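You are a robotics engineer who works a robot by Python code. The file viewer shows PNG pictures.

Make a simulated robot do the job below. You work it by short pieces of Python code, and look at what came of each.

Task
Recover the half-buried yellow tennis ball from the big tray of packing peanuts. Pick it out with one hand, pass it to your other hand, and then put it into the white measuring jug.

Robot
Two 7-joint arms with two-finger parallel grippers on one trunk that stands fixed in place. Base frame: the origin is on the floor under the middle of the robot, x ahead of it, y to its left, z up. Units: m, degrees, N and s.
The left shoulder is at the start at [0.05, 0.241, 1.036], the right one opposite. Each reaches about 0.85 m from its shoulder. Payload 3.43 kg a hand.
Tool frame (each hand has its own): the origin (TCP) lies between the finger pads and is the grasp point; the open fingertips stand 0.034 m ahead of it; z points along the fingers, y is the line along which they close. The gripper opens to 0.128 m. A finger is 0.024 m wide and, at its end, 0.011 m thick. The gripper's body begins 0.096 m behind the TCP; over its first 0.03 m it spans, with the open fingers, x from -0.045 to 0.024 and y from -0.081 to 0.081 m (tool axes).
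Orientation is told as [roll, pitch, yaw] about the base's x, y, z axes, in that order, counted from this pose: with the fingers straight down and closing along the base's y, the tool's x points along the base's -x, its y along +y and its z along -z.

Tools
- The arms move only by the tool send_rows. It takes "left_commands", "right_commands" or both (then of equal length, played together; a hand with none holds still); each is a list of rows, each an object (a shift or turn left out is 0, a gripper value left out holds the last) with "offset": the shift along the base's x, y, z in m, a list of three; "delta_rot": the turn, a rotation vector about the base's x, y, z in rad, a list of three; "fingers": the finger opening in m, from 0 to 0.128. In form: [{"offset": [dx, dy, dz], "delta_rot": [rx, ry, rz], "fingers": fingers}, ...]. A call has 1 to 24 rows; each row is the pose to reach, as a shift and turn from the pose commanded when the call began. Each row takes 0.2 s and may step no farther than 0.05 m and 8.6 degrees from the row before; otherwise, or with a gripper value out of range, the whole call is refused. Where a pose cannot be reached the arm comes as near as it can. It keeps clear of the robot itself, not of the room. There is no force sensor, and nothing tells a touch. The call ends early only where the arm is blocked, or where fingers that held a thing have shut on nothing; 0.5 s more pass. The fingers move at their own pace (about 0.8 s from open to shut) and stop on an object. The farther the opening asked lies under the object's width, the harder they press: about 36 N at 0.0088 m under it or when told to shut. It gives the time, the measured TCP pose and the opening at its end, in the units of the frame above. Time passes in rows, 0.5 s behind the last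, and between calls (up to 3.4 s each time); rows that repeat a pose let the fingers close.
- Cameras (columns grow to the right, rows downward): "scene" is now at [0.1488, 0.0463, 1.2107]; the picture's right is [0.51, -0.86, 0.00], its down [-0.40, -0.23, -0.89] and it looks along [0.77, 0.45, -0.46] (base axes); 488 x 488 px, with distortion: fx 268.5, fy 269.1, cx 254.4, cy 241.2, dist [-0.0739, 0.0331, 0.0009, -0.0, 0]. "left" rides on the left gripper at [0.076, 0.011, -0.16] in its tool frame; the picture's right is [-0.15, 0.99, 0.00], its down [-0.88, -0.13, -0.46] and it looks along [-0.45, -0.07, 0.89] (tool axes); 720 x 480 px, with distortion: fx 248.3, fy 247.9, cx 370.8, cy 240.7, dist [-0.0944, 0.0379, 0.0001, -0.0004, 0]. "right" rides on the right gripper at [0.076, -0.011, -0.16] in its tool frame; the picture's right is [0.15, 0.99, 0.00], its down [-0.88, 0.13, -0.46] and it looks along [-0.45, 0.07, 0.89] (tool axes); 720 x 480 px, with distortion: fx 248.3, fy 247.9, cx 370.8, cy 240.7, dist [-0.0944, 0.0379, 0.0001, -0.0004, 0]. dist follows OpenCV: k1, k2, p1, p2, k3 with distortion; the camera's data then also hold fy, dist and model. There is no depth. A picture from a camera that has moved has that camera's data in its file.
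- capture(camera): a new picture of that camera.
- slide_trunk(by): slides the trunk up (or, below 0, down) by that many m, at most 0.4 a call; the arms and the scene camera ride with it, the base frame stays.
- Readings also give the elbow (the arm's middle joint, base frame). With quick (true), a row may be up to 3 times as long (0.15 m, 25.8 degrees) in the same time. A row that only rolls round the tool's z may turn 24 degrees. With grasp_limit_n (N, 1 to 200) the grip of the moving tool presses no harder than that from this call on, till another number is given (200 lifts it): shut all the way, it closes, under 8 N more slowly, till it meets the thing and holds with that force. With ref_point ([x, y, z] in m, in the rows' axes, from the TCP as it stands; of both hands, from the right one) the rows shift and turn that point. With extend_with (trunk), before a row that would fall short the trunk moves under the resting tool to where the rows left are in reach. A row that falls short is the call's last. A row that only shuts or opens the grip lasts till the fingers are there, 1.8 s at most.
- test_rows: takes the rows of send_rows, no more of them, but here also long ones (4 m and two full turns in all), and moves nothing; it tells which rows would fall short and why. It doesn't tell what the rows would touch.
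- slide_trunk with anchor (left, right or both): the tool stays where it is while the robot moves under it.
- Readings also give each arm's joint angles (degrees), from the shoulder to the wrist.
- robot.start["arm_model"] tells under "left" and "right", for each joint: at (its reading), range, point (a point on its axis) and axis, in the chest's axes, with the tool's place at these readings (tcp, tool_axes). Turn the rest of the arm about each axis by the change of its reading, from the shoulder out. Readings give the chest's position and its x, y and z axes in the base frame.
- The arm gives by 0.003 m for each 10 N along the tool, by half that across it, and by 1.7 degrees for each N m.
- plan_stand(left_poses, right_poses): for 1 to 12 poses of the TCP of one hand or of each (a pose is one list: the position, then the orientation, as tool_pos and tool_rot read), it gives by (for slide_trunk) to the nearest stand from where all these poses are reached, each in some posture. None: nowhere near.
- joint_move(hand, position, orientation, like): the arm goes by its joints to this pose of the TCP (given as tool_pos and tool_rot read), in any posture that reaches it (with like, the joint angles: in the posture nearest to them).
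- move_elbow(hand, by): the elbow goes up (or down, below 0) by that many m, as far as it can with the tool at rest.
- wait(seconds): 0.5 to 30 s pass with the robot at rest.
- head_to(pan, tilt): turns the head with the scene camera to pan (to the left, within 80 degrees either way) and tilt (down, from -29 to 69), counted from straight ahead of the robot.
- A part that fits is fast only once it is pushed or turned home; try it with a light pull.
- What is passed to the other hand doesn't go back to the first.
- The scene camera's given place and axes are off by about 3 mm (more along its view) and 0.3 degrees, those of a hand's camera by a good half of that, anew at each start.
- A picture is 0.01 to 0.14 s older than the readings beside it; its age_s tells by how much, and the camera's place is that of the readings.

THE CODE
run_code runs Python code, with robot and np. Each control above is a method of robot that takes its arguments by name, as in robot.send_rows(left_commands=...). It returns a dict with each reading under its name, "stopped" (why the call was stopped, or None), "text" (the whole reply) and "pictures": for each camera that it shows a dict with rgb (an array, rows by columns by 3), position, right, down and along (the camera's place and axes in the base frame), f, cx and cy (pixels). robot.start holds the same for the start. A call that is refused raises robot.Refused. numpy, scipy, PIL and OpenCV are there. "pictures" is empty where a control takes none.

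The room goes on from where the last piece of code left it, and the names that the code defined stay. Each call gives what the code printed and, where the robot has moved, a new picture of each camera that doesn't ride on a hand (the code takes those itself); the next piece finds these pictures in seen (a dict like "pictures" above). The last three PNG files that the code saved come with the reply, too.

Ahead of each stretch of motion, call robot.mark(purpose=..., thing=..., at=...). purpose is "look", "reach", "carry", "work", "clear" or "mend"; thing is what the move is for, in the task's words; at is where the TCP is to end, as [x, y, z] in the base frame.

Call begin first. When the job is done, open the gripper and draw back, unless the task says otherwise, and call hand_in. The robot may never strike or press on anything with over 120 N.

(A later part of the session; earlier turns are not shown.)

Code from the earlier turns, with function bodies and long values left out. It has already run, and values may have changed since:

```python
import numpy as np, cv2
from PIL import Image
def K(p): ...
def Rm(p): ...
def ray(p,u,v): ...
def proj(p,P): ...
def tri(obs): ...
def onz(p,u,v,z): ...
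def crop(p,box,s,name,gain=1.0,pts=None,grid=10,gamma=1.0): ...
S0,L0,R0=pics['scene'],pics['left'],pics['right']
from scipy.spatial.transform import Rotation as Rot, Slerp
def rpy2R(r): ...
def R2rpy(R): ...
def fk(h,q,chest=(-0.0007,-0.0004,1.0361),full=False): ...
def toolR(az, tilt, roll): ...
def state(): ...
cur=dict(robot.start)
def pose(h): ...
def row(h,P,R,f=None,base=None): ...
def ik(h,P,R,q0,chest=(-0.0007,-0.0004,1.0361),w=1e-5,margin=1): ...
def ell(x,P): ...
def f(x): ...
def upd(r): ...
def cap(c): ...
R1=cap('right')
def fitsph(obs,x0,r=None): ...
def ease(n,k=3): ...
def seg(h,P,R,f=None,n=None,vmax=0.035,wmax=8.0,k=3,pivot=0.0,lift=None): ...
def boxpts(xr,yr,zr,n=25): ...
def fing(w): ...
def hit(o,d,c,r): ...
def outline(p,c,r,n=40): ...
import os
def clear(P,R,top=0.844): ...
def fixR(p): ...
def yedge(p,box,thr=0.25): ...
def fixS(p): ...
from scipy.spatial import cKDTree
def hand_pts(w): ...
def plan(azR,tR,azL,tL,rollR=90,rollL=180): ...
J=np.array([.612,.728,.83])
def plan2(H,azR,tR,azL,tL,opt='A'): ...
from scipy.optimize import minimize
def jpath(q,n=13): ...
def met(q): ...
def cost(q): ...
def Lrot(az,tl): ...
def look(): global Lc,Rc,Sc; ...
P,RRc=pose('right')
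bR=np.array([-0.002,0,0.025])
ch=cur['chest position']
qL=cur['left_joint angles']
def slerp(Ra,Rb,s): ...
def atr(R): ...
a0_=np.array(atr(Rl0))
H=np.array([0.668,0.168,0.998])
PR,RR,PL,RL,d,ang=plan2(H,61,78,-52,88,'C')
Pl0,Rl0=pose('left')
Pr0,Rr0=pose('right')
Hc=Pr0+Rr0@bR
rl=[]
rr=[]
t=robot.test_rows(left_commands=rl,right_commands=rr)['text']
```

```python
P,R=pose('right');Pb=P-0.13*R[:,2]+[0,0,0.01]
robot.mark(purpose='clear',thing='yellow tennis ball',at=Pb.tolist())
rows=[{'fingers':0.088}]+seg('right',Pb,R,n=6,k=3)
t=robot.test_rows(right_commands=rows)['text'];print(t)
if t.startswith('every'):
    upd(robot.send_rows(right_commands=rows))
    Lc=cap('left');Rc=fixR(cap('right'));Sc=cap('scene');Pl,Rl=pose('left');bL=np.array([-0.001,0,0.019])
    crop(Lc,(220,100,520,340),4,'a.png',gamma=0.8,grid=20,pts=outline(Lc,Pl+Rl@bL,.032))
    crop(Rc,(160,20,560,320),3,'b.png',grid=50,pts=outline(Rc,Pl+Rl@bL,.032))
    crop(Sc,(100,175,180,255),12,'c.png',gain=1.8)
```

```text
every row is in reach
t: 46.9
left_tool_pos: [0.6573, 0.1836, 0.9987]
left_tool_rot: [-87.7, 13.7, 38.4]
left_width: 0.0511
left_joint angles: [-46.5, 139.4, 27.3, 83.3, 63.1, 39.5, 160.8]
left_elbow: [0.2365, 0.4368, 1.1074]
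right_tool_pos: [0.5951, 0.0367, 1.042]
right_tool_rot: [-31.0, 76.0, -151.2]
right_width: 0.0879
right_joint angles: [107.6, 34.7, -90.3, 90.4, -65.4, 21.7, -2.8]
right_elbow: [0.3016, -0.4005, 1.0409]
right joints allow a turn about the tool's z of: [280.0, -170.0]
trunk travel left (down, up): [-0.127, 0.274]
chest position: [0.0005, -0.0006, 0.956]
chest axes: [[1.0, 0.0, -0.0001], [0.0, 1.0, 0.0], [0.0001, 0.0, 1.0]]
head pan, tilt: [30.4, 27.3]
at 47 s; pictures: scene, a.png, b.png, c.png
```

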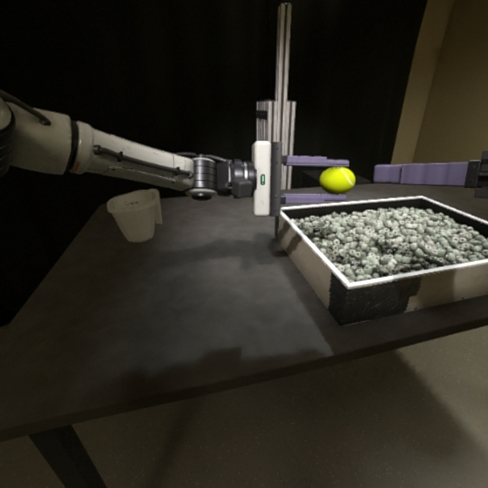

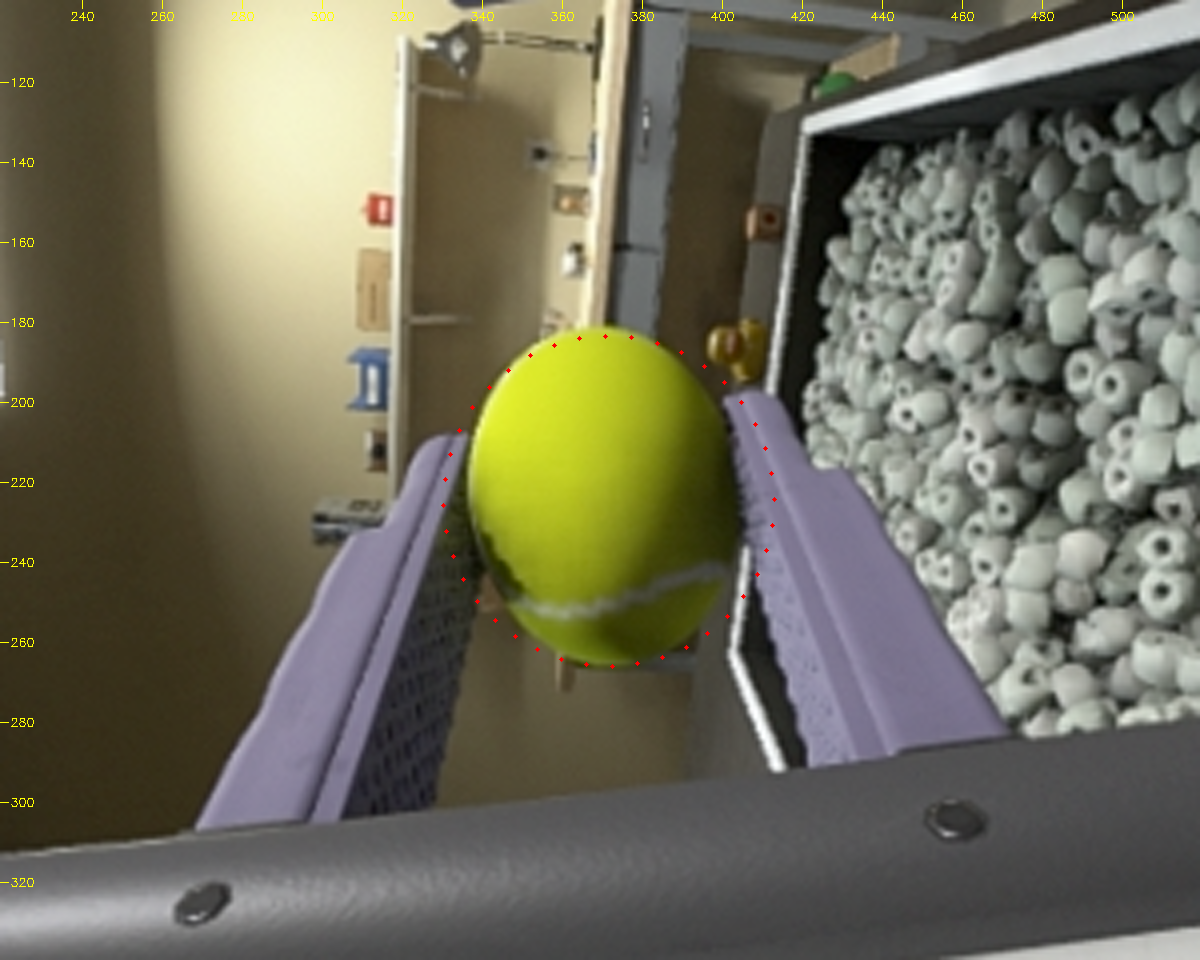

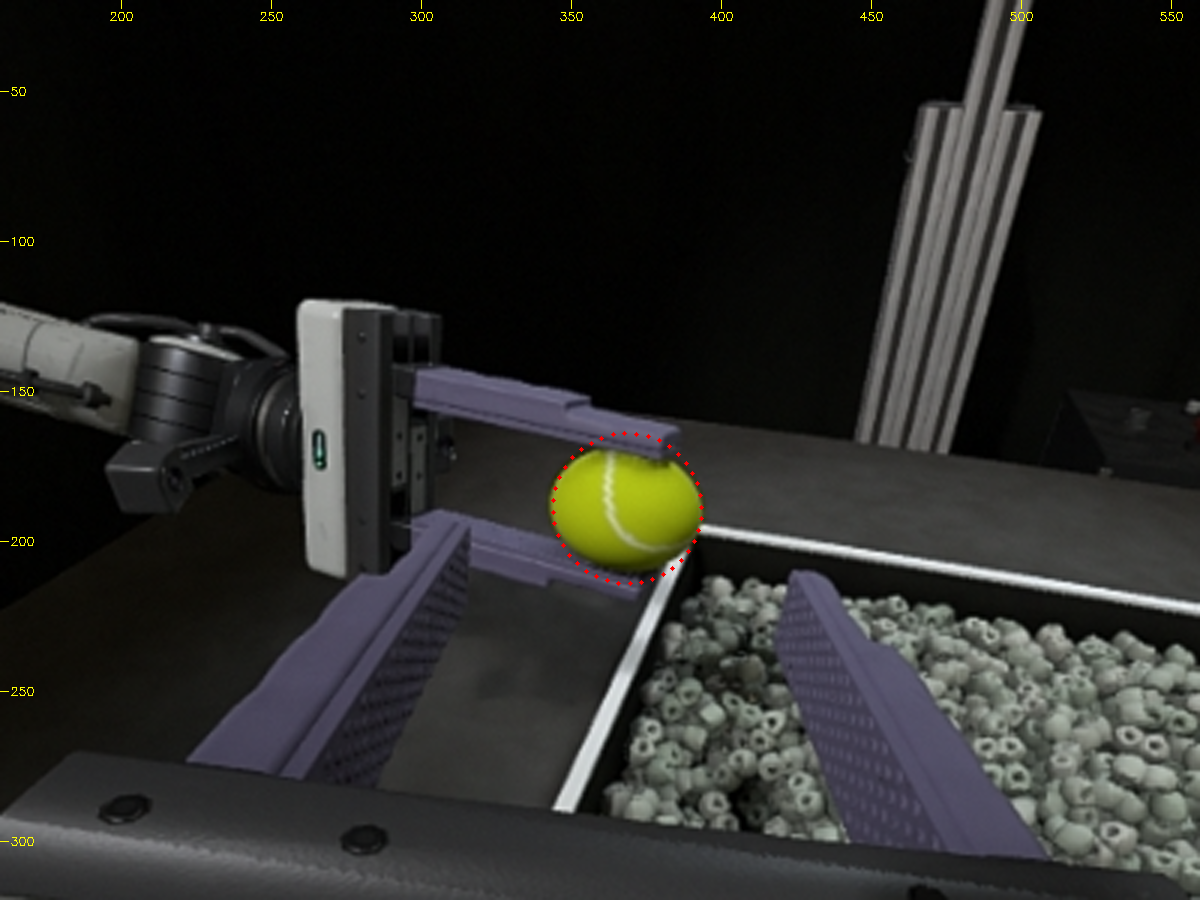

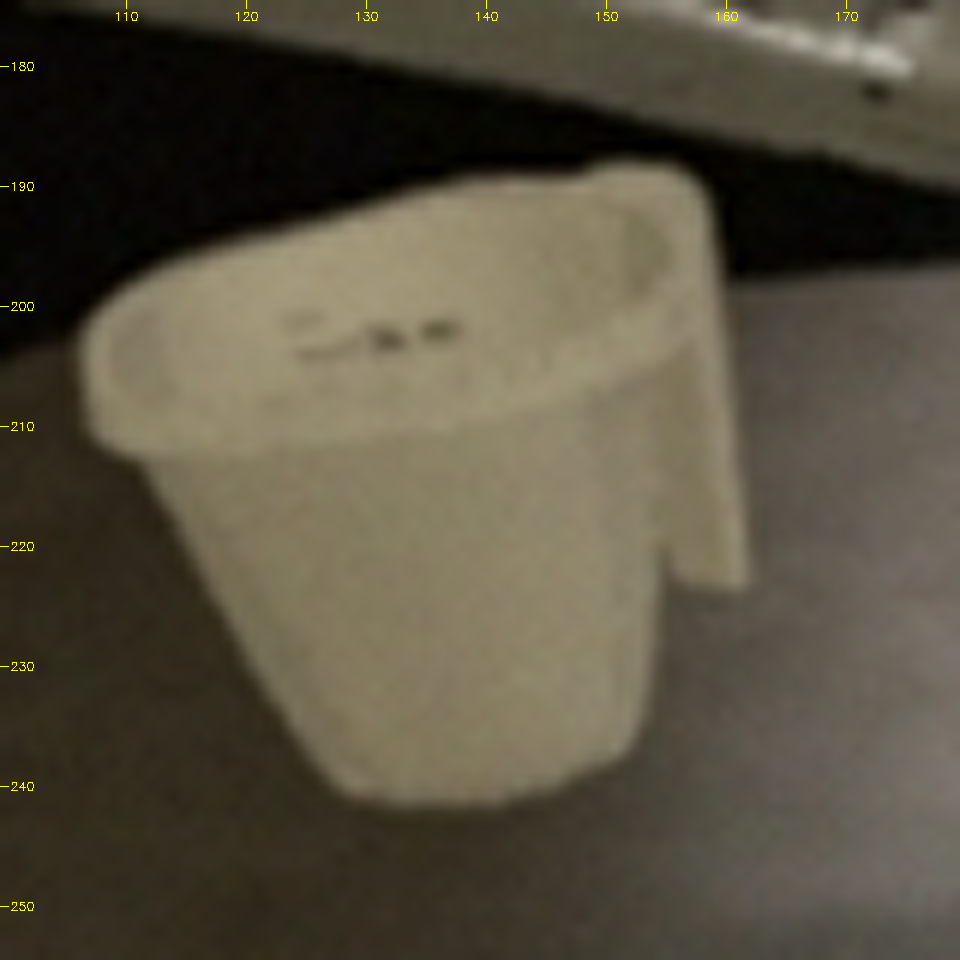

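```python
bL=np.array([0,0,0.0185])
Pl0,Rl0=pose('left');a0_=np.array(atr(Rl0));ch=cur['chest position'];qL=cur['left_joint angles']
tgt=np.array([41,38,-22]);RJ=toolR(*tgt);Bab=np.array([0.585,0.698,0.96]);PJ=Bab-RJ@bL
W0=Pl0-.15*Rl0[:,2];W1=PJ-.15*RJ[:,2];rows=[];q=qL
for s in ease(22,4):
    a=a0_+(tgt-a0_)*s;a[2]-=10*4*s*(1-s)
    R=toolR(*a);Pp=W0+(W1-W0)*s+.15*R[:,2]+np.array([0.01,0,0.025])*4*s*(1-s);rows.append(row('left',Pp,R));q,e=ik('left',Pp,R,q,ch,margin=0)
    print(Pp+R@bL,q.round(),round(e*1000))
t=robot.test_rows(left_commands=rows)['text'];print(t)
if t.startswith('every'):
    robot.mark(purpose='carry',thing='yellow tennis ball to the white measuring jug',at=PJ.tolist())
    upd(robot.send_rows(left_commands=rows))
    L20=cap('left');R20=fixR(cap('right'));S20=cap('scene')
    crop(L20,(160,0,600,330),3,'a.png',gamma=0.7,grid=20)
    crop(R20,(120,0,400,220),4,'b.png',gamma=0.6,grid=20)
    crop(S20,(40,80,200,260),6,'c.png',gamma=0.6)
```

```text
[0.6712 0.1756 0.9985] [-46. 139.  27.  83.  62.  39. 160.] 0
[0.6759 0.1891 0.9995] [-44. 138.  26.  84.  61.  36. 157.] 0
[0.6825 0.2098 1.0007] [-42. 138.  24.  84.  60.  33. 153.] 0
[0.69   0.2383 1.0019] [-39. 137.  22.  84.  57.  29. 149.] 0
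[0.6959 0.2677 1.0025] [-36. 138.  19.  83.  54.  25. 146.] 0
[0.7001 0.2977 1.0027] [-33. 139.  15.  83.  51.  23. 144.] 0
[0.7027 0.3282 1.0024] [-31. 140.  11.  82.  48.  21. 143.] 0
[0.7035 0.359  1.0017] [-29. 143.   6.  81.  45.  20. 142.] 0
[0.7025 0.39   1.0005] [-28. 145.   2.  80.  42.  19. 142.] 0
[0.6998 0.4208 0.9989] [-27. 147.  -2.  78.  36.  19. 145.] 0
[0.6953 0.4514 0.9969] [-26. 147.  -3.  76.  22.  19. 154.] 0
[0.6891 0.4815 0.9945] [-26. 147.  -4.  74.   9.  19. 162.] 0
[0.6814 0.511  0.9917] [-26. 147.  -6.  72.  -2.  21. 169.] 0
[0.6721 0.5397 0.9885] [-27. 147.  -7.  69.  -9.  24. 172.] 1
[0.6614 0.5674 0.985 ] [-28. 147.  -9.  66. -13.  28. 172.] 3
[0.6495 0.594  0.9812] [-29. 147. -10.  63. -16.  32. 172.] 3
[0.6365 0.6195 0.977 ] [-30. 147. -11.  59. -19.  36. 172.] 2
[0.6226 0.6436 0.9725] [-32. 147. -12.  55. -21.  40. 172.] 0
[0.608  0.6664 0.9677] [-34. 146. -13.  51. -22.  45. 170.] 0
[0.5966 0.6826 0.9639] [-36. 146. -14.  47. -22.  48. 169.] 0
[0.5889 0.693  0.9613] [-37. 145. -14.  44. -23.  51. 168.] 0
[0.585 0.698 0.96 ] [-38. 145. -14.  42. -23.  53. 167.] 0
every row is in reach
Traceback (most recent call last):
  File "code38", line 13, in <module>
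    upd(robot.send_rows(left_commands=rows))
        ~~~~~~~~~~~~~~~^^^^^^^^^^^^^^^^^^^^
Refused: row 4 steps farther than a row can; nothing moved
at 47 s; pictures: scene
```

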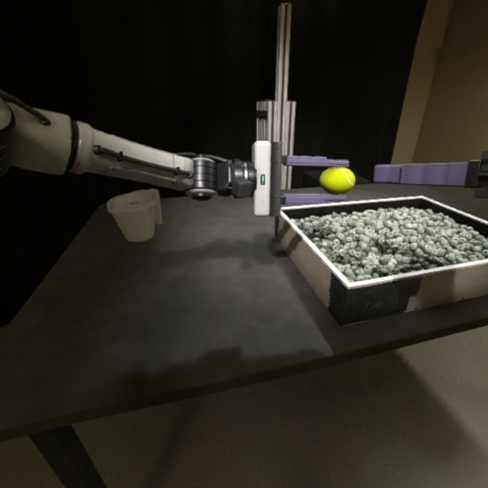

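```python
tgt=np.array([41,38,-26]);RJ=toolR(*tgt);PJ=Bab-RJ@bL;W1=PJ-.15*RJ[:,2]
def pth(s):
    a=a0_+(tgt-a0_)*s;a[2]-=12*4*s*(1-s)*s*1.4
    R=toolR(*a);return W0+(W1-W0)*s+.15*R[:,2]+np.array([0.01,0,0.03])*4*s*(1-s),R
ss=np.linspace(0,1,200);Rs=[pth(s)[1] for s in ss]
L=np.r_[0,np.cumsum([Rot.from_matrix(b@a.T).magnitude() for a,b in zip(Rs,Rs[1:])])];print(np.degrees(L[-1]))
rows=[];q=qL;prev=(Pl0,Rl0);ok=True
for u in ease(23,3):
    Pp,R=pth(np.interp(u*L[-1],L,ss));rows.append(row('left',Pp,R));q,e=ik('left',Pp,R,q,ch,margin=0)
    st=np.linalg.norm(Pp-prev[0]);an=np.degrees(Rot.from_matrix(R@prev[1].T).magnitude());prev=(Pp,R);ok&=st<0.049 and an<8.4
    print(round(st,3),round(an,1),q.round(),round(e*1000))
t=robot.test_rows(left_commands=rows)['text'];print(t,ok)
if t.startswith('every') and ok:
    robot.mark(purpose='carry',thing='yellow tennis ball to the white measuring jug',at=PJ.tolist())
    upd(robot.send_rows(left_commands=rows))
    L20=cap('left');R20=fixR(cap('right'));S20=cap('scene')
    crop(L20,(160,0,600,330),3,'a.png',gamma=0.7,grid=20)
    crop(R20,(120,0,400,220),4,'b.png',gamma=0.6,grid=20)
    crop(S20,(40,80,200,260),6,'c.png',gamma=0.6)
```

```text
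132.98821664370553
0.007 2.1 [-46. 139.  27.  83.  63.  39. 160.] 0
0.013 4.2 [-44. 139.  26.  83.  62.  36. 158.] 0
0.02 6.3 [-42. 138.  24.  84.  60.  33. 156.] 0
0.02 6.3 [-40. 138.  22.  84.  58.  30. 153.] 0
0.021 6.3 [-37. 138.  20.  83.  56.  28. 151.] 0
0.021 6.3 [-35. 138.  18.  83.  54.  26. 150.] 0
0.021 6.3 [-33. 139.  15.  83.  52.  24. 148.] 0
0.021 6.3 [-31. 140.  12.  82.  50.  22. 147.] 0
0.022 6.3 [-30. 142.   9.  81.  47.  21. 146.] 0
0.022 6.3 [-28. 143.   5.  80.  45.  20. 145.] 0
0.023 6.3 [-27. 145.   2.  79.  43.  20. 145.] 0
0.023 6.3 [-27. 147.  -1.  78.  38.  20. 146.] 0
0.024 6.3 [-26. 147.  -2.  77.  27.  19. 152.] 0
0.025 6.3 [-26. 147.  -3.  75.  16.  19. 158.] 0
0.026 6.3 [-26. 147.  -4.  73.   5.  20. 164.] 0
0.027 6.3 [-26. 147.  -5.  71.  -4.  22. 168.] 0
0.028 6.3 [-27. 147.  -7.  68. -12.  25. 170.] 0
0.03 6.3 [-27. 147.  -8.  65. -17.  29. 171.] 0
0.032 6.3 [-29. 147.  -9.  62. -20.  33. 170.] 0
0.035 6.3 [-31. 147. -11.  57. -22.  38. 168.] 0
0.038 6.3 [-34. 146. -13.  50. -23.  45. 165.] 0
0.026 4.2 [-37. 145. -13.  45. -23.  50. 164.] 0
0.013 2.1 [-38. 145. -13.  42. -23.  53. 163.] 0
every row is in reach True
t: 51.9
left_tool_pos: [0.5758, 0.6899, 0.9745]
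left_tool_rot: [18.7, -33.9, 9.3]
left_width: 0.0507
left_joint angles: [-37.4, 143.8, -11.0, 43.0, -26.6, 52.3, 164.8]
left_elbow: [0.2156, 0.4273, 1.1421]
right_tool_pos: [0.5953, 0.0366, 1.0421]
right_tool_rot: [-31.0, 76.0, -151.1]
right_width: 0.0879
right_joint angles: [107.5, 34.7, -90.2, 90.3, -65.2, 21.9, -2.9]
right_elbow: [0.3016, -0.4005, 1.0409]
left joints allow a turn about the tool's z of: [340.0, -10.0]
trunk travel left (down, up): [-0.127, 0.274]
chest position: [0.001, 0.0001, 0.9564]
chest axes: [[1.0, 0.0, -0.0001], [0.0, 1.0, -0.0001], [0.0001, 0.0001, 1.0]]
head pan, tilt: [30.4, 27.3]
at 52 s; pictures: scene, a.png, b.png, c.png
```

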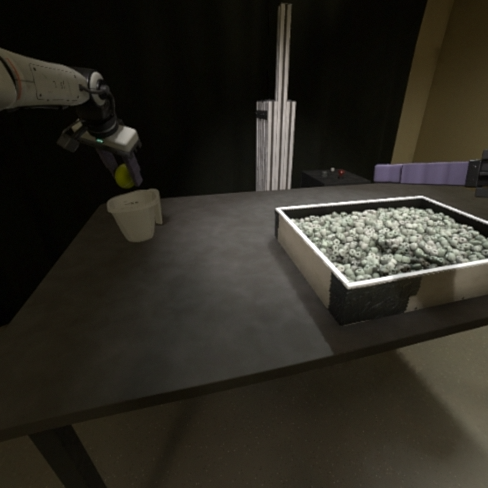

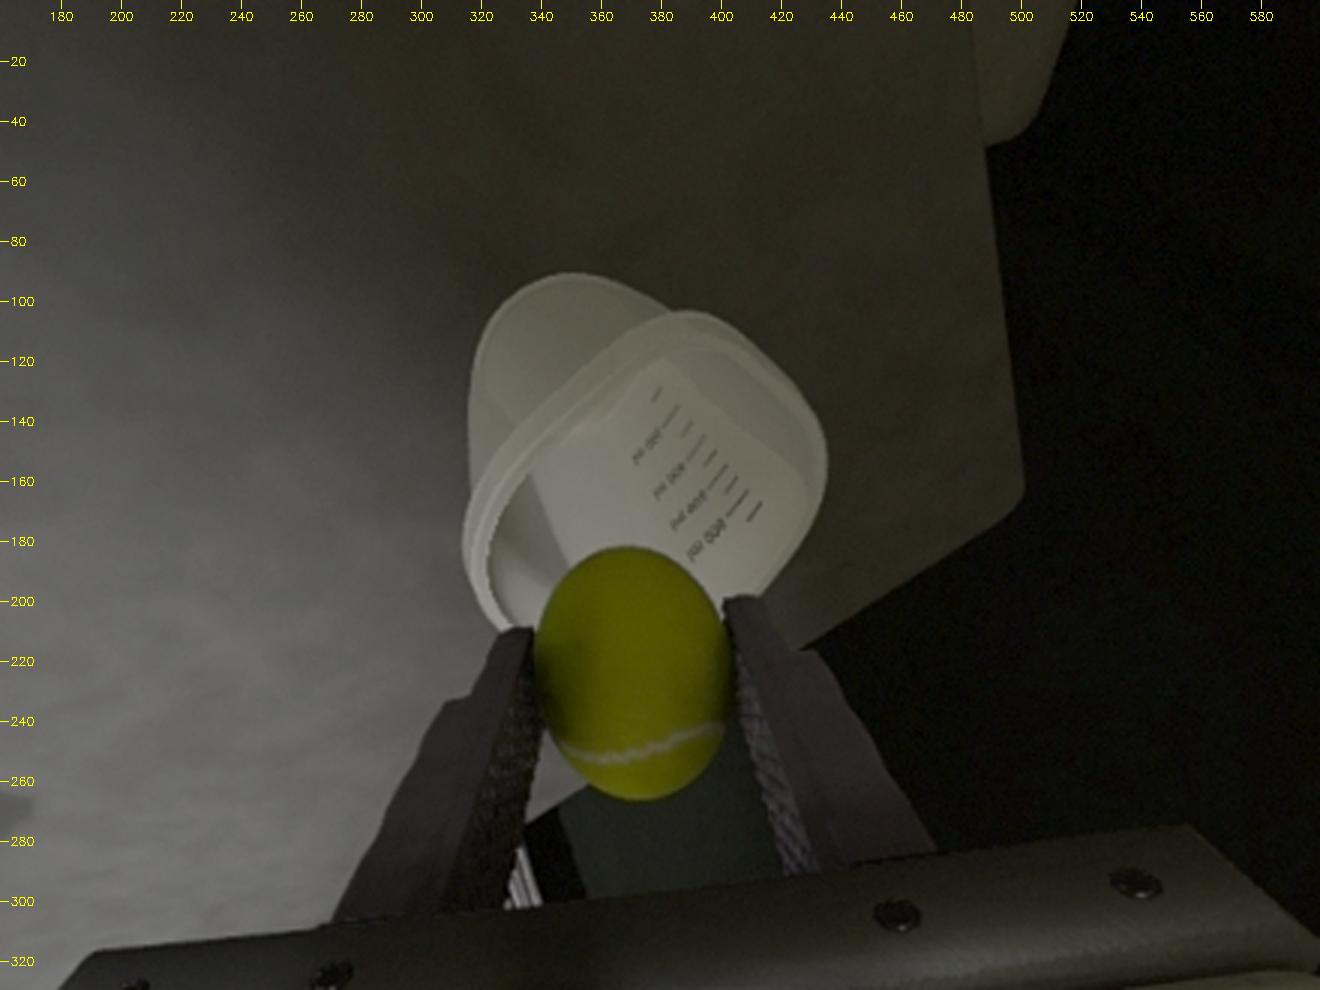

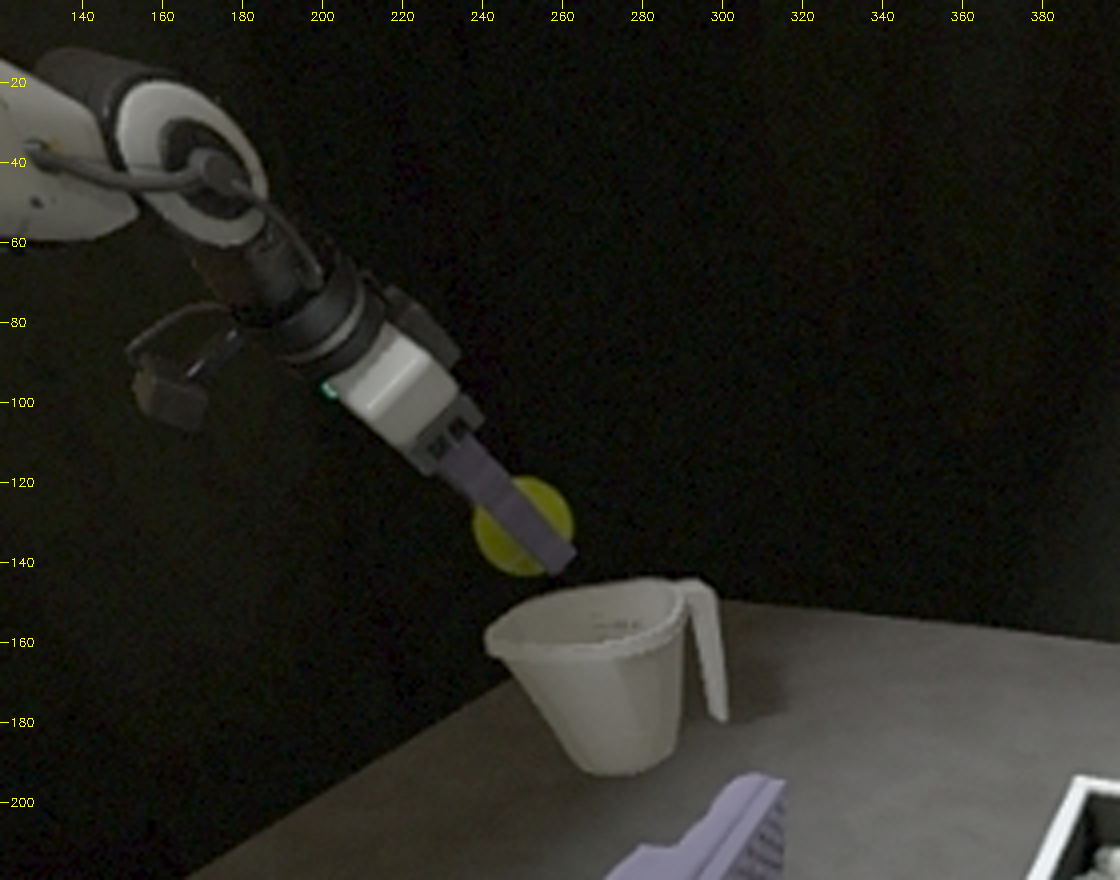

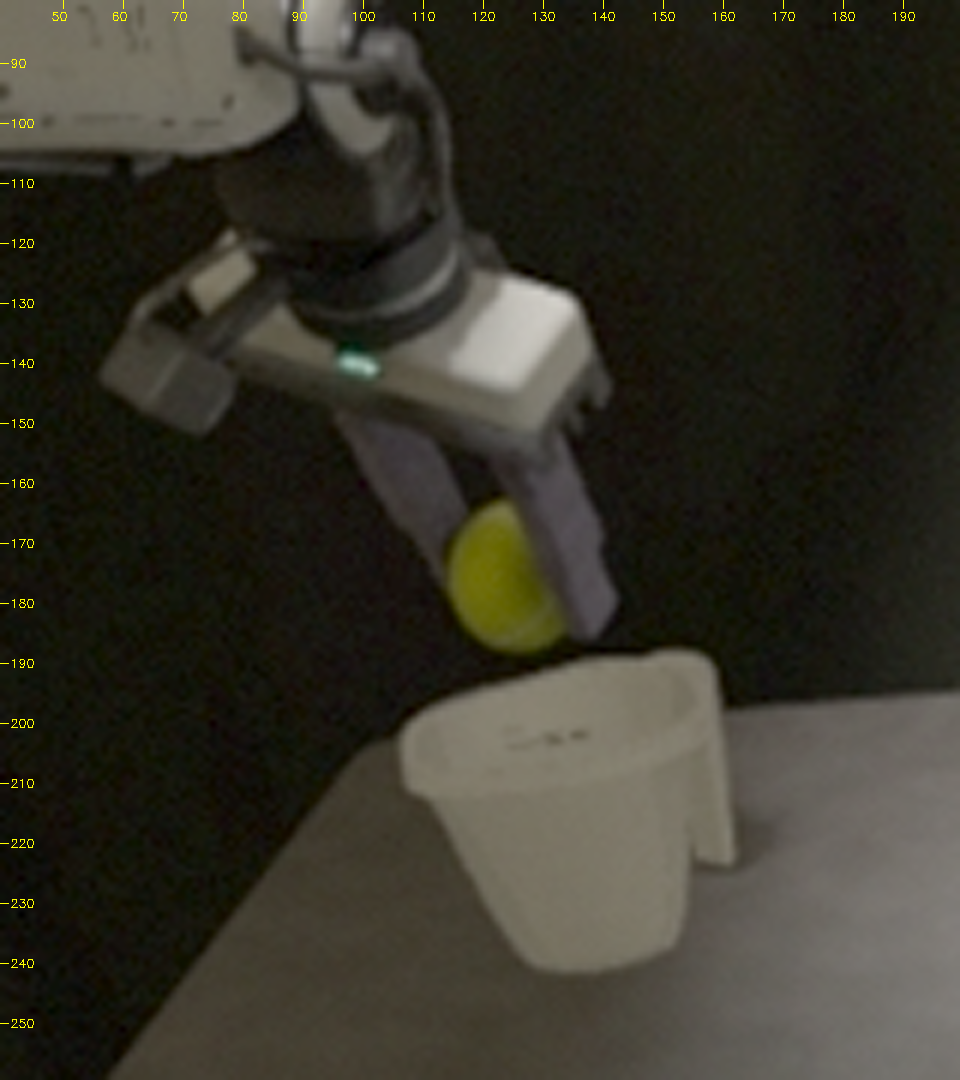

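```python
L20=cap('left');R20=fixR(cap('right'));S20=cap('scene')
Pl,Rl=pose('left');Bc=Pl+Rl@bL
print('ball',Bc,proj(R20,Bc),proj(S20,Bc),proj(L20,Bc))
outerL=[(327,208),(320,196),(317.5,185),(320,171),(328,158),(342,144),(358,129),(372,116),(384,107.5),(393,107),(404,111),(416,121),(427,133),(434,145),(435,156),(432,170),(424,185),(413,197)]
ims=[]
for z in (0.875,0.885,0.895):
    X=np.array([onz(L20,*q,z) for q in outerL]);col=[]
    crop(R20,(232,132,312,197),6,'t.png',pts=proj(R20,X),gamma=0.55);col.append(np.array(Image.open('t.png')))
    crop(S20,(95,180,175,245),6,'t.png',pts=proj(S20,X),gamma=0.6);col.append(np.array(Image.open('t.png')))
    crop(fixR(R0),(590,278,670,348),6,'t.png',pts=proj(fixR(R0),X),gamma=0.6);col.append(np.array(Image.open('t.png')))
    ims.append(np.vstack(col))
os.remove('t.png');Image.fromarray(np.hstack(ims)).save('a.png')
crop(L20,(300,80,450,220),7,'b.png',gain=2.2)
print('800 mark',tri([(L20,411,170),(fixR(R0),640,315.5),(fixR(R1),679,343),(L0,568.8,258.7)]))
```

```text
ball [0.5845 0.6973 0.96  ] [[250.6036 130.5349]] [[127.1331 177.0138]] [[370.82   226.4042]]
800 mark (array([0.6327, 0.8066, 0.8508]), [0.000611803579503956, 0.0004583423598303184, 0.0004164281925731383, 0.0007593104836536607])
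at 52 s; pictures: a.png, b.png
```

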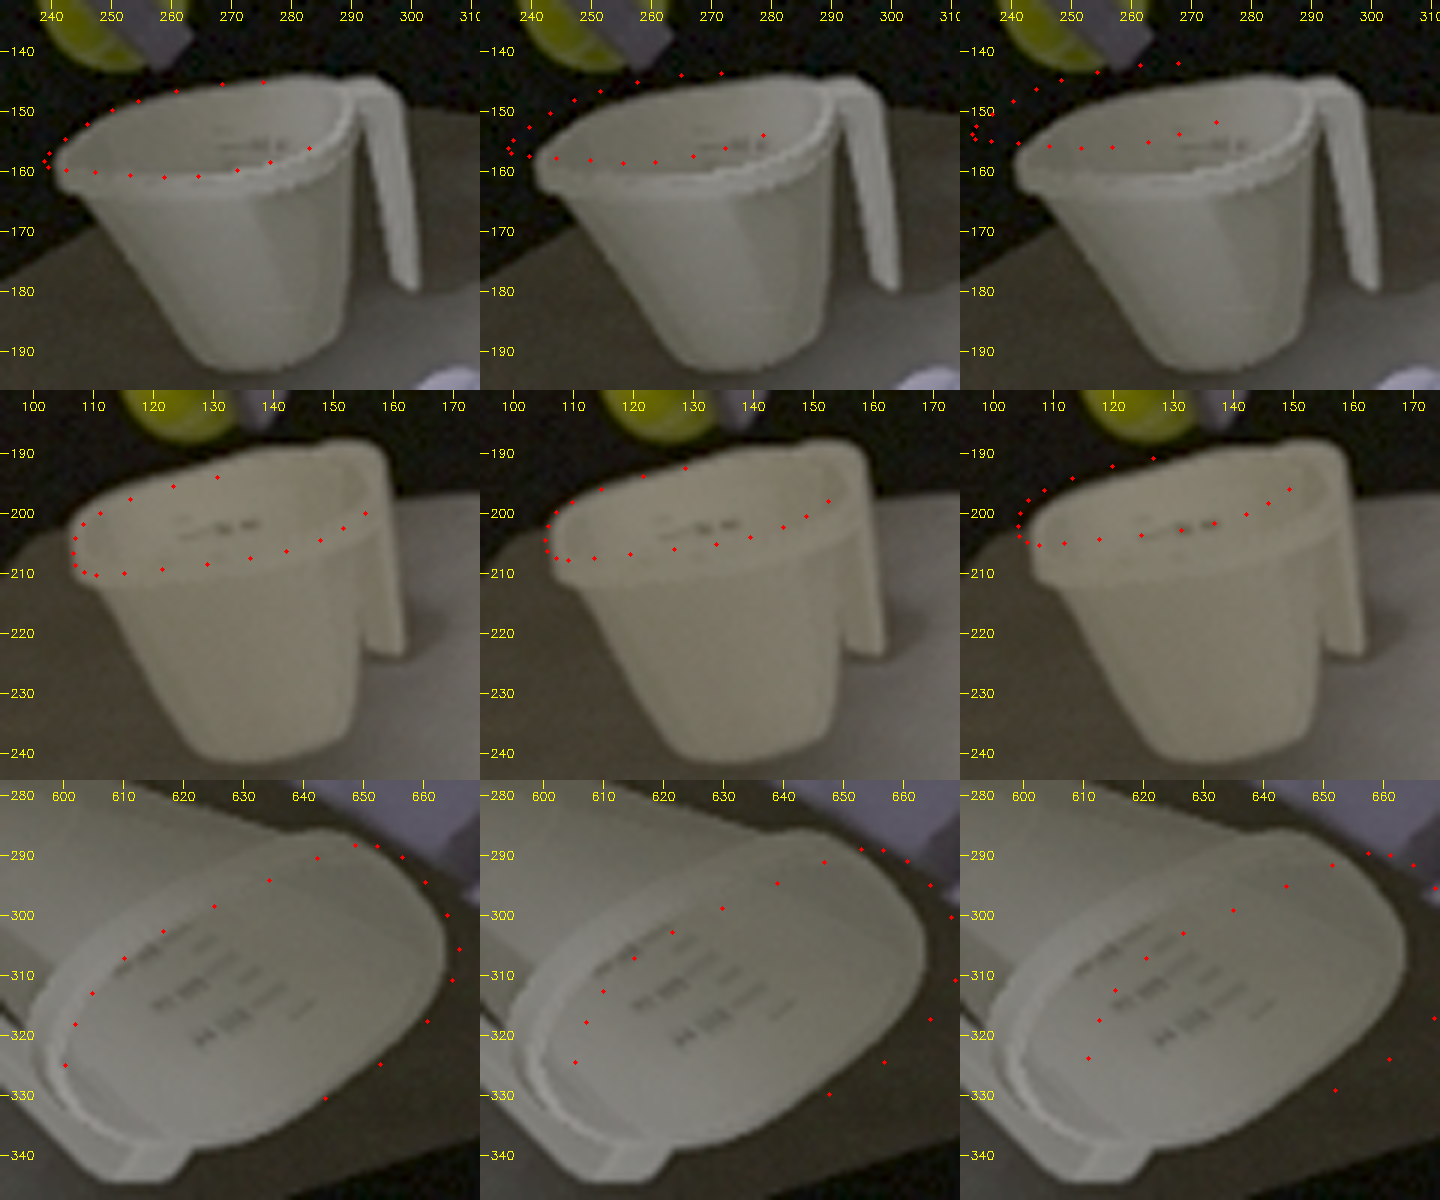

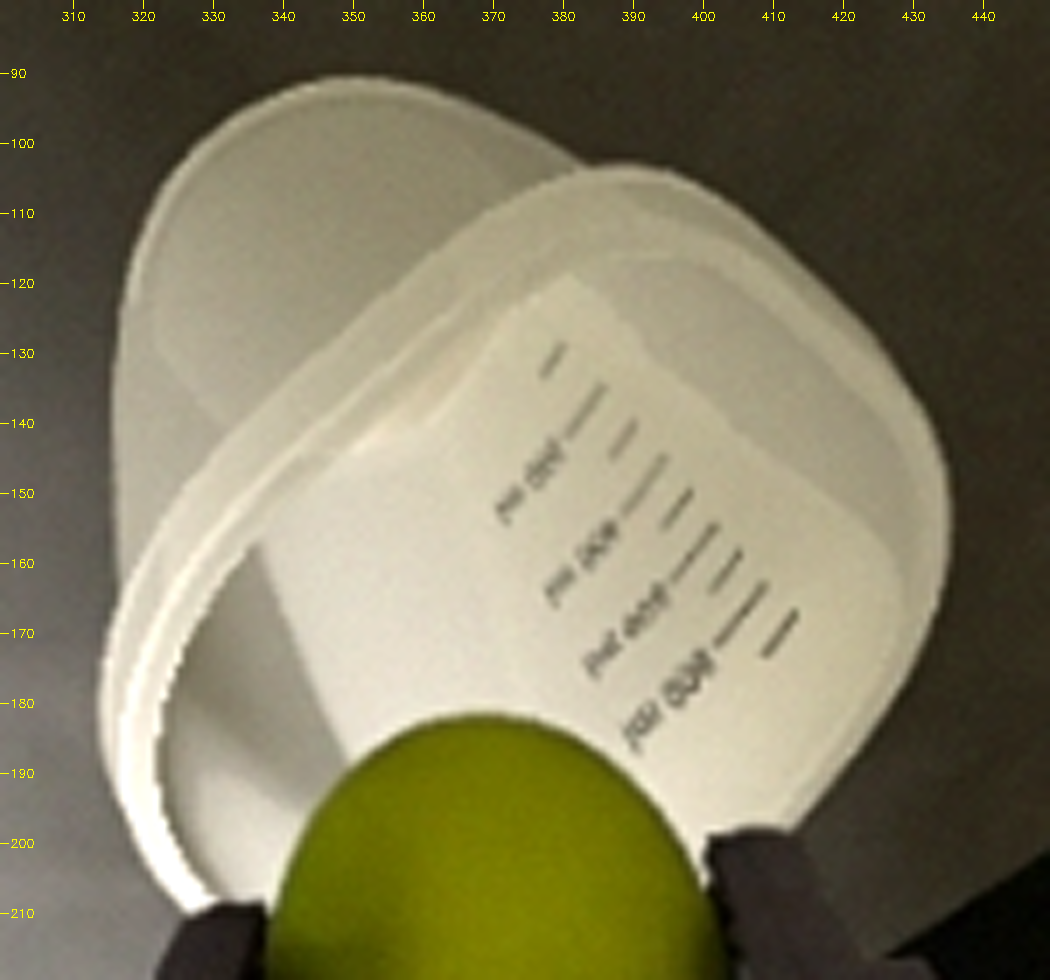

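```python
zr=0.873
innerL=[(330,208),(324,198),(322.3,186),(325,173),(332,161),(345,146.5),(360,134),(372,123),(382,117.5),(396,116.3),(408,122),(420,133),(429,145),(430.5,158),(428,172),(421,184),(411,196)]
XL=np.array([onz(L20,*q,zr) for q in innerL])
XR=np.array([onz(fixR(R1),*q,zr) for q in [(631,350),(633,357),(639,363),(648,366.5),(660,367),(672,365)]])
XR2=np.array([onz(R20,*q,zr) for q in [(288.5,149),(288,153),(283,157.5),(273,160.5)]])
base=np.array([onz(L20,*q,0.752) for q in [(319,116),(324,104),(335,95),(350,90.3),(364,93.5)]])
baseR=np.array([onz(R20,*q,0.752) for q in [(265,190.5),(269,192.7),(277,193),(284,190.5),(288,187)]])
baseR1=np.array([onz(fixR(R1),*q,0.752) for q in [(596.5,308),(600,301),(610,294),(620,291.7)]])
print(XL[:,:2],XR[:,:2],XR2[:,:2],base[:,:2],baseR[:,:2],baseR1[:,:2],sep='\n')
im=np.full((900,900,3),255,np.uint8)
def pl(X,c):
    for x in np.atleast_2d(X): cv2.circle(im,(int((x[0]-.48)*3000),int(900-(x[1]-.6)*3000)),3,c,-1)
for g in np.arange(0,.31,.02):
    cv2.line(im,(int(g*3000),0),(int(g*3000),900),(225,225,225));cv2.line(im,(0,int(g*3000)),(900,int(g*3000)),(225,225,225))
    cv2.putText(im,'%.2f'%(.48+g),(int(g*3000),890),0,.4,(0,0,0));cv2.putText(im,'%.2f'%(.6+g),(0,900-int(g*3000)),0,.4,(0,0,0))
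pl(XL,(255,0,0));pl(XR,(0,150,0));pl(XR2,(0,0,255));pl(base,(255,150,150));pl(baseR,(150,150,255));pl(baseR1,(150,255,150));pl(Bc,(0,0,0))
Image.fromarray(im).save('a.png')
```

```text
[[0.6613 0.6944]
 [0.6424 0.6859]
 [0.6234 0.6829]
 [0.6056 0.6846]
 [0.591  0.6906]
 [0.575  0.7016]
 [0.5621 0.7142]
 [0.5511 0.7236]
 [0.5458 0.7321]
 [0.5445 0.7459]
 [0.5501 0.7607]
 [0.5622 0.7794]
 [0.5772 0.7975]
 [0.5955 0.8082]
 [0.6174 0.8149]
 [0.6377 0.8134]
 [0.6592 0.8066]]
[[0.65   0.6848]
 [0.6704 0.7037]
 [0.6867 0.7292]
 [0.6941 0.7552]
 [0.6903 0.7795]
 [0.6786 0.7969]]
[[0.6906 0.755 ]
 [0.6797 0.7176]
 [0.6563 0.6855]
 [0.624  0.6753]]
[[0.6158 0.7079]
 [0.5993 0.7136]
 [0.5874 0.7269]
 [0.5808 0.746 ]
 [0.5842 0.7659]]
[[0.585  0.7422]
 [0.5941 0.7194]
 [0.6176 0.7042]
 [0.6427 0.7108]
 [0.6613 0.7301]]
[[0.6384 0.7077]
 [0.6149 0.7028]
 [0.5899 0.7152]
 [0.5793 0.7363]]
at 52 s; pictures: a.png
```

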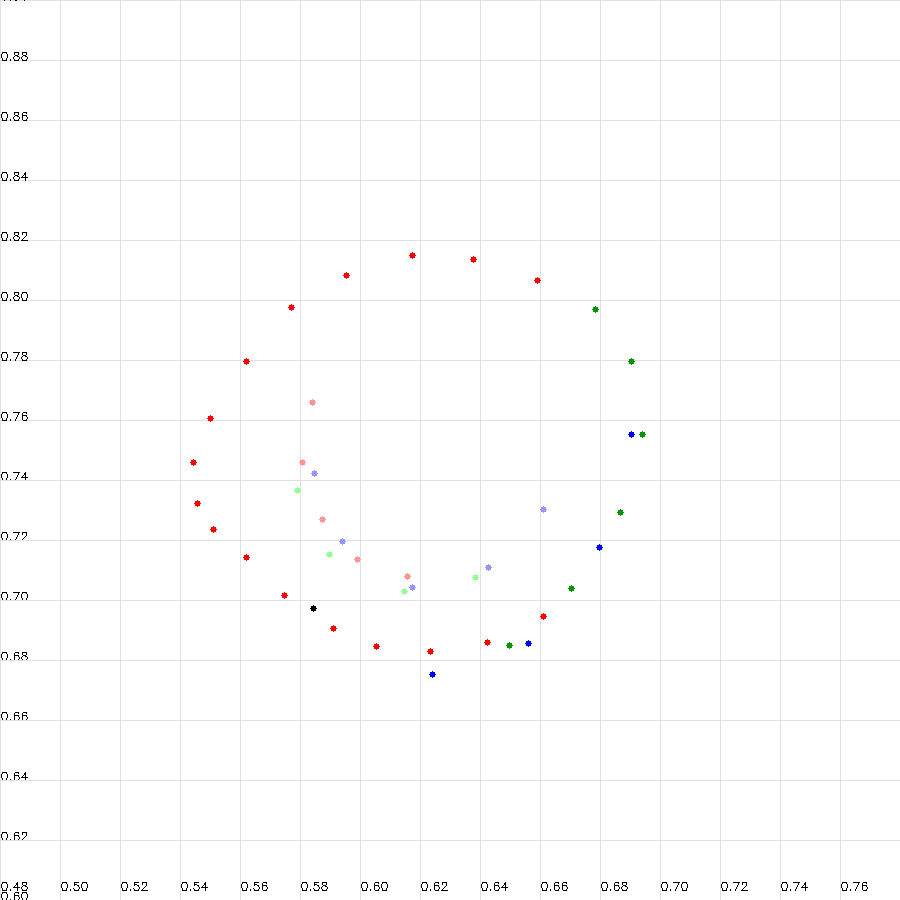

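```python
Jc=np.array([0.624,0.749])
rim=np.r_[XL[:,:2],[[.675,.709],[.686,.73],[.691,.755],[.688,.778],[.677,.796]]]-Jc
th=np.arctan2(rim[:,1],rim[:,0]);rr_=np.linalg.norm(rim,axis=1);o=np.argsort(th);th,rr_=th[o],rr_[o]
def sdf(X):
    d=X[:,:2]-Jc;r=np.linalg.norm(d,axis=1);rt=np.interp(np.arctan2(d[:,1],d[:,0]),th,rr_,period=2*np.pi)
    z=X[:,2];rw=0.040+(rt-0.040)*(z-0.755)/(zr-0.755)
    above=np.hypot(np.maximum(np.abs(r-rt-.003)-.003,0),z-zr)
    return np.where(z>zr,above,np.where(r>rt+.03,r-rt-.006,rw-r))
def hp(w): return np.r_[boxpts((-.012,.012),(w/2,w/2+.011),(0,.034),15),boxpts((-.012,.012),(-w/2-.011,-w/2),(0,.034),15),
      boxpts((-.012,.012),(w/2,w/2+.017),(-.1,.002),50),boxpts((-.012,.012),(-w/2-.017,-w/2),(-.1,.002),50),boxpts((-.024,.024),(-.066,.066),(-.16,-.098))]
HP=hp(0.066);ch=cur['chest position'];shL=np.array(ch)+[.05,.2412,0];qL=cur['left_joint angles']
def ev(x):
    b=x[:3];R=toolR(*(x[3:]*500));P=b-R@bL
    return sdf(HP@R.T+P).min(),sdf(b[None])[0]*.98-.033,np.linalg.norm(P-.236*R[:,2]-shL),P,R
def cst(x):
    c,cb,w,P,R=ev(x)
    return x[2]+10*max(0,.006-c)+10*max(0,.012-cb)+10*max(0,w-.603)+max(0,x[5]*500-rmax)*.01
for rmax in (0,-12,-22):
    x=np.array([.626,.751,.86,38/500,43/500,(rmax-2)/500])
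    for k in range(3): x=minimize(cst,x,method='Nelder-Mead',options={'maxiter':1500,'initial_simplex':np.r_[x[None],x+np.eye(6)*.006],'xatol':1e-5,'fatol':1e-6}).x
    c,cb,w,P,R=ev(x);print(rmax,x[:3],x[3:]*500,c,cb,w,ik('left',P,R,qL,ch,margin=0),robot.test_rows(left_commands=[row('left',P-.04*R[:,2]+[0,0,.02],R),row('left',P,R)])['text'][:150])
```

```text
0 [0.6271 0.7551 0.8456] [39.0654 43.1029 -0.0003] 0.00599994681729911 0.019854166073421303 0.6029949805364423 (array([-64.3869, 142.2814, -24.697 ,  26.3987,  13.38  ,  40.9997,
       172.    ]), np.float64(1.1987181798757174e-05)) every row is in reach
-12 [0.627  0.7574 0.8532] [ 40.833   43.722  -12.0002] 0.006000194214386921 0.019044927679130276 0.6029992241715812 (array([-62.1818, 137.6093,  -2.8495,  26.3943, -18.1893,  41.1111,
       171.5216]), np.float64(4.571915760283827e-06)) every row is in reach
-22 [0.626  0.758  0.8597] [ 39.4876  43.9065 -22.0003] 0.006000407485459734 0.01973979531963982 0.6029999223238042 (array([-61.203 , 136.7389,  -1.0024,  26.3911, -19.5278,  41.6418,
       159.6182]), np.float64(5.20257589887066e-06)) every row is in reach
at 52 s; pictures: scene
```

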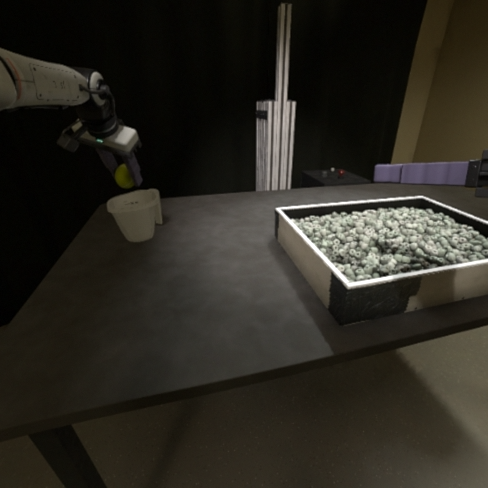

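```python
Pl0,Rl0=pose('left');a0_=np.array(atr(Rl0));b0=Pl0+Rl0@bL
bF=np.array([0.627,0.756,0.848]);aF=np.array([39.6,43.3,-4]);C=np.array([0.608,0.735,0.915])
HPc=hp(.051);rows=[];q=qL;ok=True
for s in ease(13,3):
    b=(1-s)**2*b0+2*s*(1-s)*C+s*s*bF;a=a0_+(aF-a0_)*np.array([s,min(1,s*1.4),s]);R=toolR(*a);P=b-R@bL
    q,e=ik('left',P,R,q,ch,margin=0);rows.append(row('left',P,R));c1=sdf(HPc@R.T+P).min();c2=sdf(b[None])[0]-.033;ok&=min(c1,c2)>.008
    print(b,round(c1,4),round(c2,4),np.linalg.norm(P-.236*R[:,2]-shL).round(4),q.round(),round(e*1000,1))
t=robot.test_rows(left_commands=rows)['text'];print(t,ok)
def lookj():
    global Lc,Rc,Sc
    Lc=cap('left');Rc=fixR(cap('right'));Sc=cap('scene')
    crop(Lc,(160,0,600,330),3,'a.png',gamma=0.7,gain=1.3,grid=20)
    crop(Rc,(170,60,330,210),6,'b.png',gamma=0.6,grid=20)
    crop(Sc,(60,120,200,260),6,'c.png',gamma=0.6)
if t.startswith('every') and ok:
    robot.mark(purpose='carry',thing='yellow tennis ball into the white measuring jug',at=P.tolist())
    upd(robot.send_rows(left_commands=rows));lookj()
    P,R=pose('left');print(P+R@bL,atr(R),sdf(HP@R.T+P).min())
```

```text
[0.5859 0.6996 0.9572] 0.0566 0.0514 0.5819 [-38. 143. -11.  43. -26.  52. 165.] 0.0
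[0.5887 0.704  0.9516] 0.0507 0.0463 0.5829 [-39. 143. -11.  43. -26.  51. 166.] 0.0
[0.5929 0.7105 0.9429] 0.0423 0.0392 0.5844 [-40. 142. -11.  42. -26.  49. 167.] 0.0
[0.597  0.7166 0.9338] 0.0341 0.033 0.5857 [-42. 142. -10.  41. -25.  48. 169.] 0.0
[0.601  0.7225 0.9243] 0.0273 0.0279 0.587 [-44. 141. -10.  40. -24.  46. 170.] 0.0
[0.6049 0.7281 0.9145] 0.0233 0.0244 0.5883 [-46. 140.  -9.  39. -24.  45. 171.] 0.0
[0.6088 0.7335 0.9044] 0.0227 0.0229 0.5895 [-48. 140. -10.  38. -21.  43. 172.] 0.0
[0.6126 0.7385 0.8938] 0.021 0.0239 0.5907 [-50. 141. -12.  37. -16.  41. 172.] 0.0
[0.6163 0.7433 0.8829] 0.0163 0.0279 0.5922 [-52. 141. -14.  36. -12.  40. 172.] 0.0
[0.6199 0.7478 0.8716] 0.015 0.0407 0.5959 [-56. 141. -14.  33.  -8.  40. 172.] 0.0
[0.6235 0.752  0.86  ] 0.0132 0.0272 0.5994 [-59. 141. -15.  30.  -4.  40. 172.] 0.0
[0.6258 0.7547 0.852 ] 0.0118 0.0227 0.6018 [-62. 141. -16.  28.  -0.  40. 172.] 0.0
[0.627 0.756 0.848] 0.011 0.0205 0.603 [-63. 141. -17.  26.   2.  41. 172.] 0.0
every row is in reach True
t: 55.0
left_tool_pos: [0.6181, 0.7462, 0.8629]
left_tool_rot: [4.0, -43.0, 33.8]
left_width: 0.0507
left_joint angles: [-63.0, 139.7, -12.4, 26.1, -4.0, 41.0, 173.6]
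left_elbow: [0.2689, 0.4435, 1.0459]
right_tool_pos: [0.5952, 0.0367, 1.0423]
right_tool_rot: [-31.0, 76.0, -151.1]
right_width: 0.0879
right_joint angles: [107.5, 34.6, -90.2, 90.3, -65.2, 21.9, -2.9]
right_elbow: [0.3016, -0.4005, 1.0409]
left joints allow a turn about the tool's z of: [360.0, 0.0]
trunk travel left (down, up): [-0.127, 0.274]
chest position: [0.0009, 0.0001, 0.9564]
chest axes: [[1.0, 0.0, 0.0], [0.0, 1.0, -0.0001], [0.0, 0.0001, 1.0]]
head pan, tilt: [30.4, 27.3]
[0.6278 0.7543 0.8494] (np.float64(39.6542063623179), np.float64(43.14946123433295), np.float64(-4.278023599587716)) 0.005062239170727814
at 55 s; pictures: scene, a.png, b.png, c.png
```

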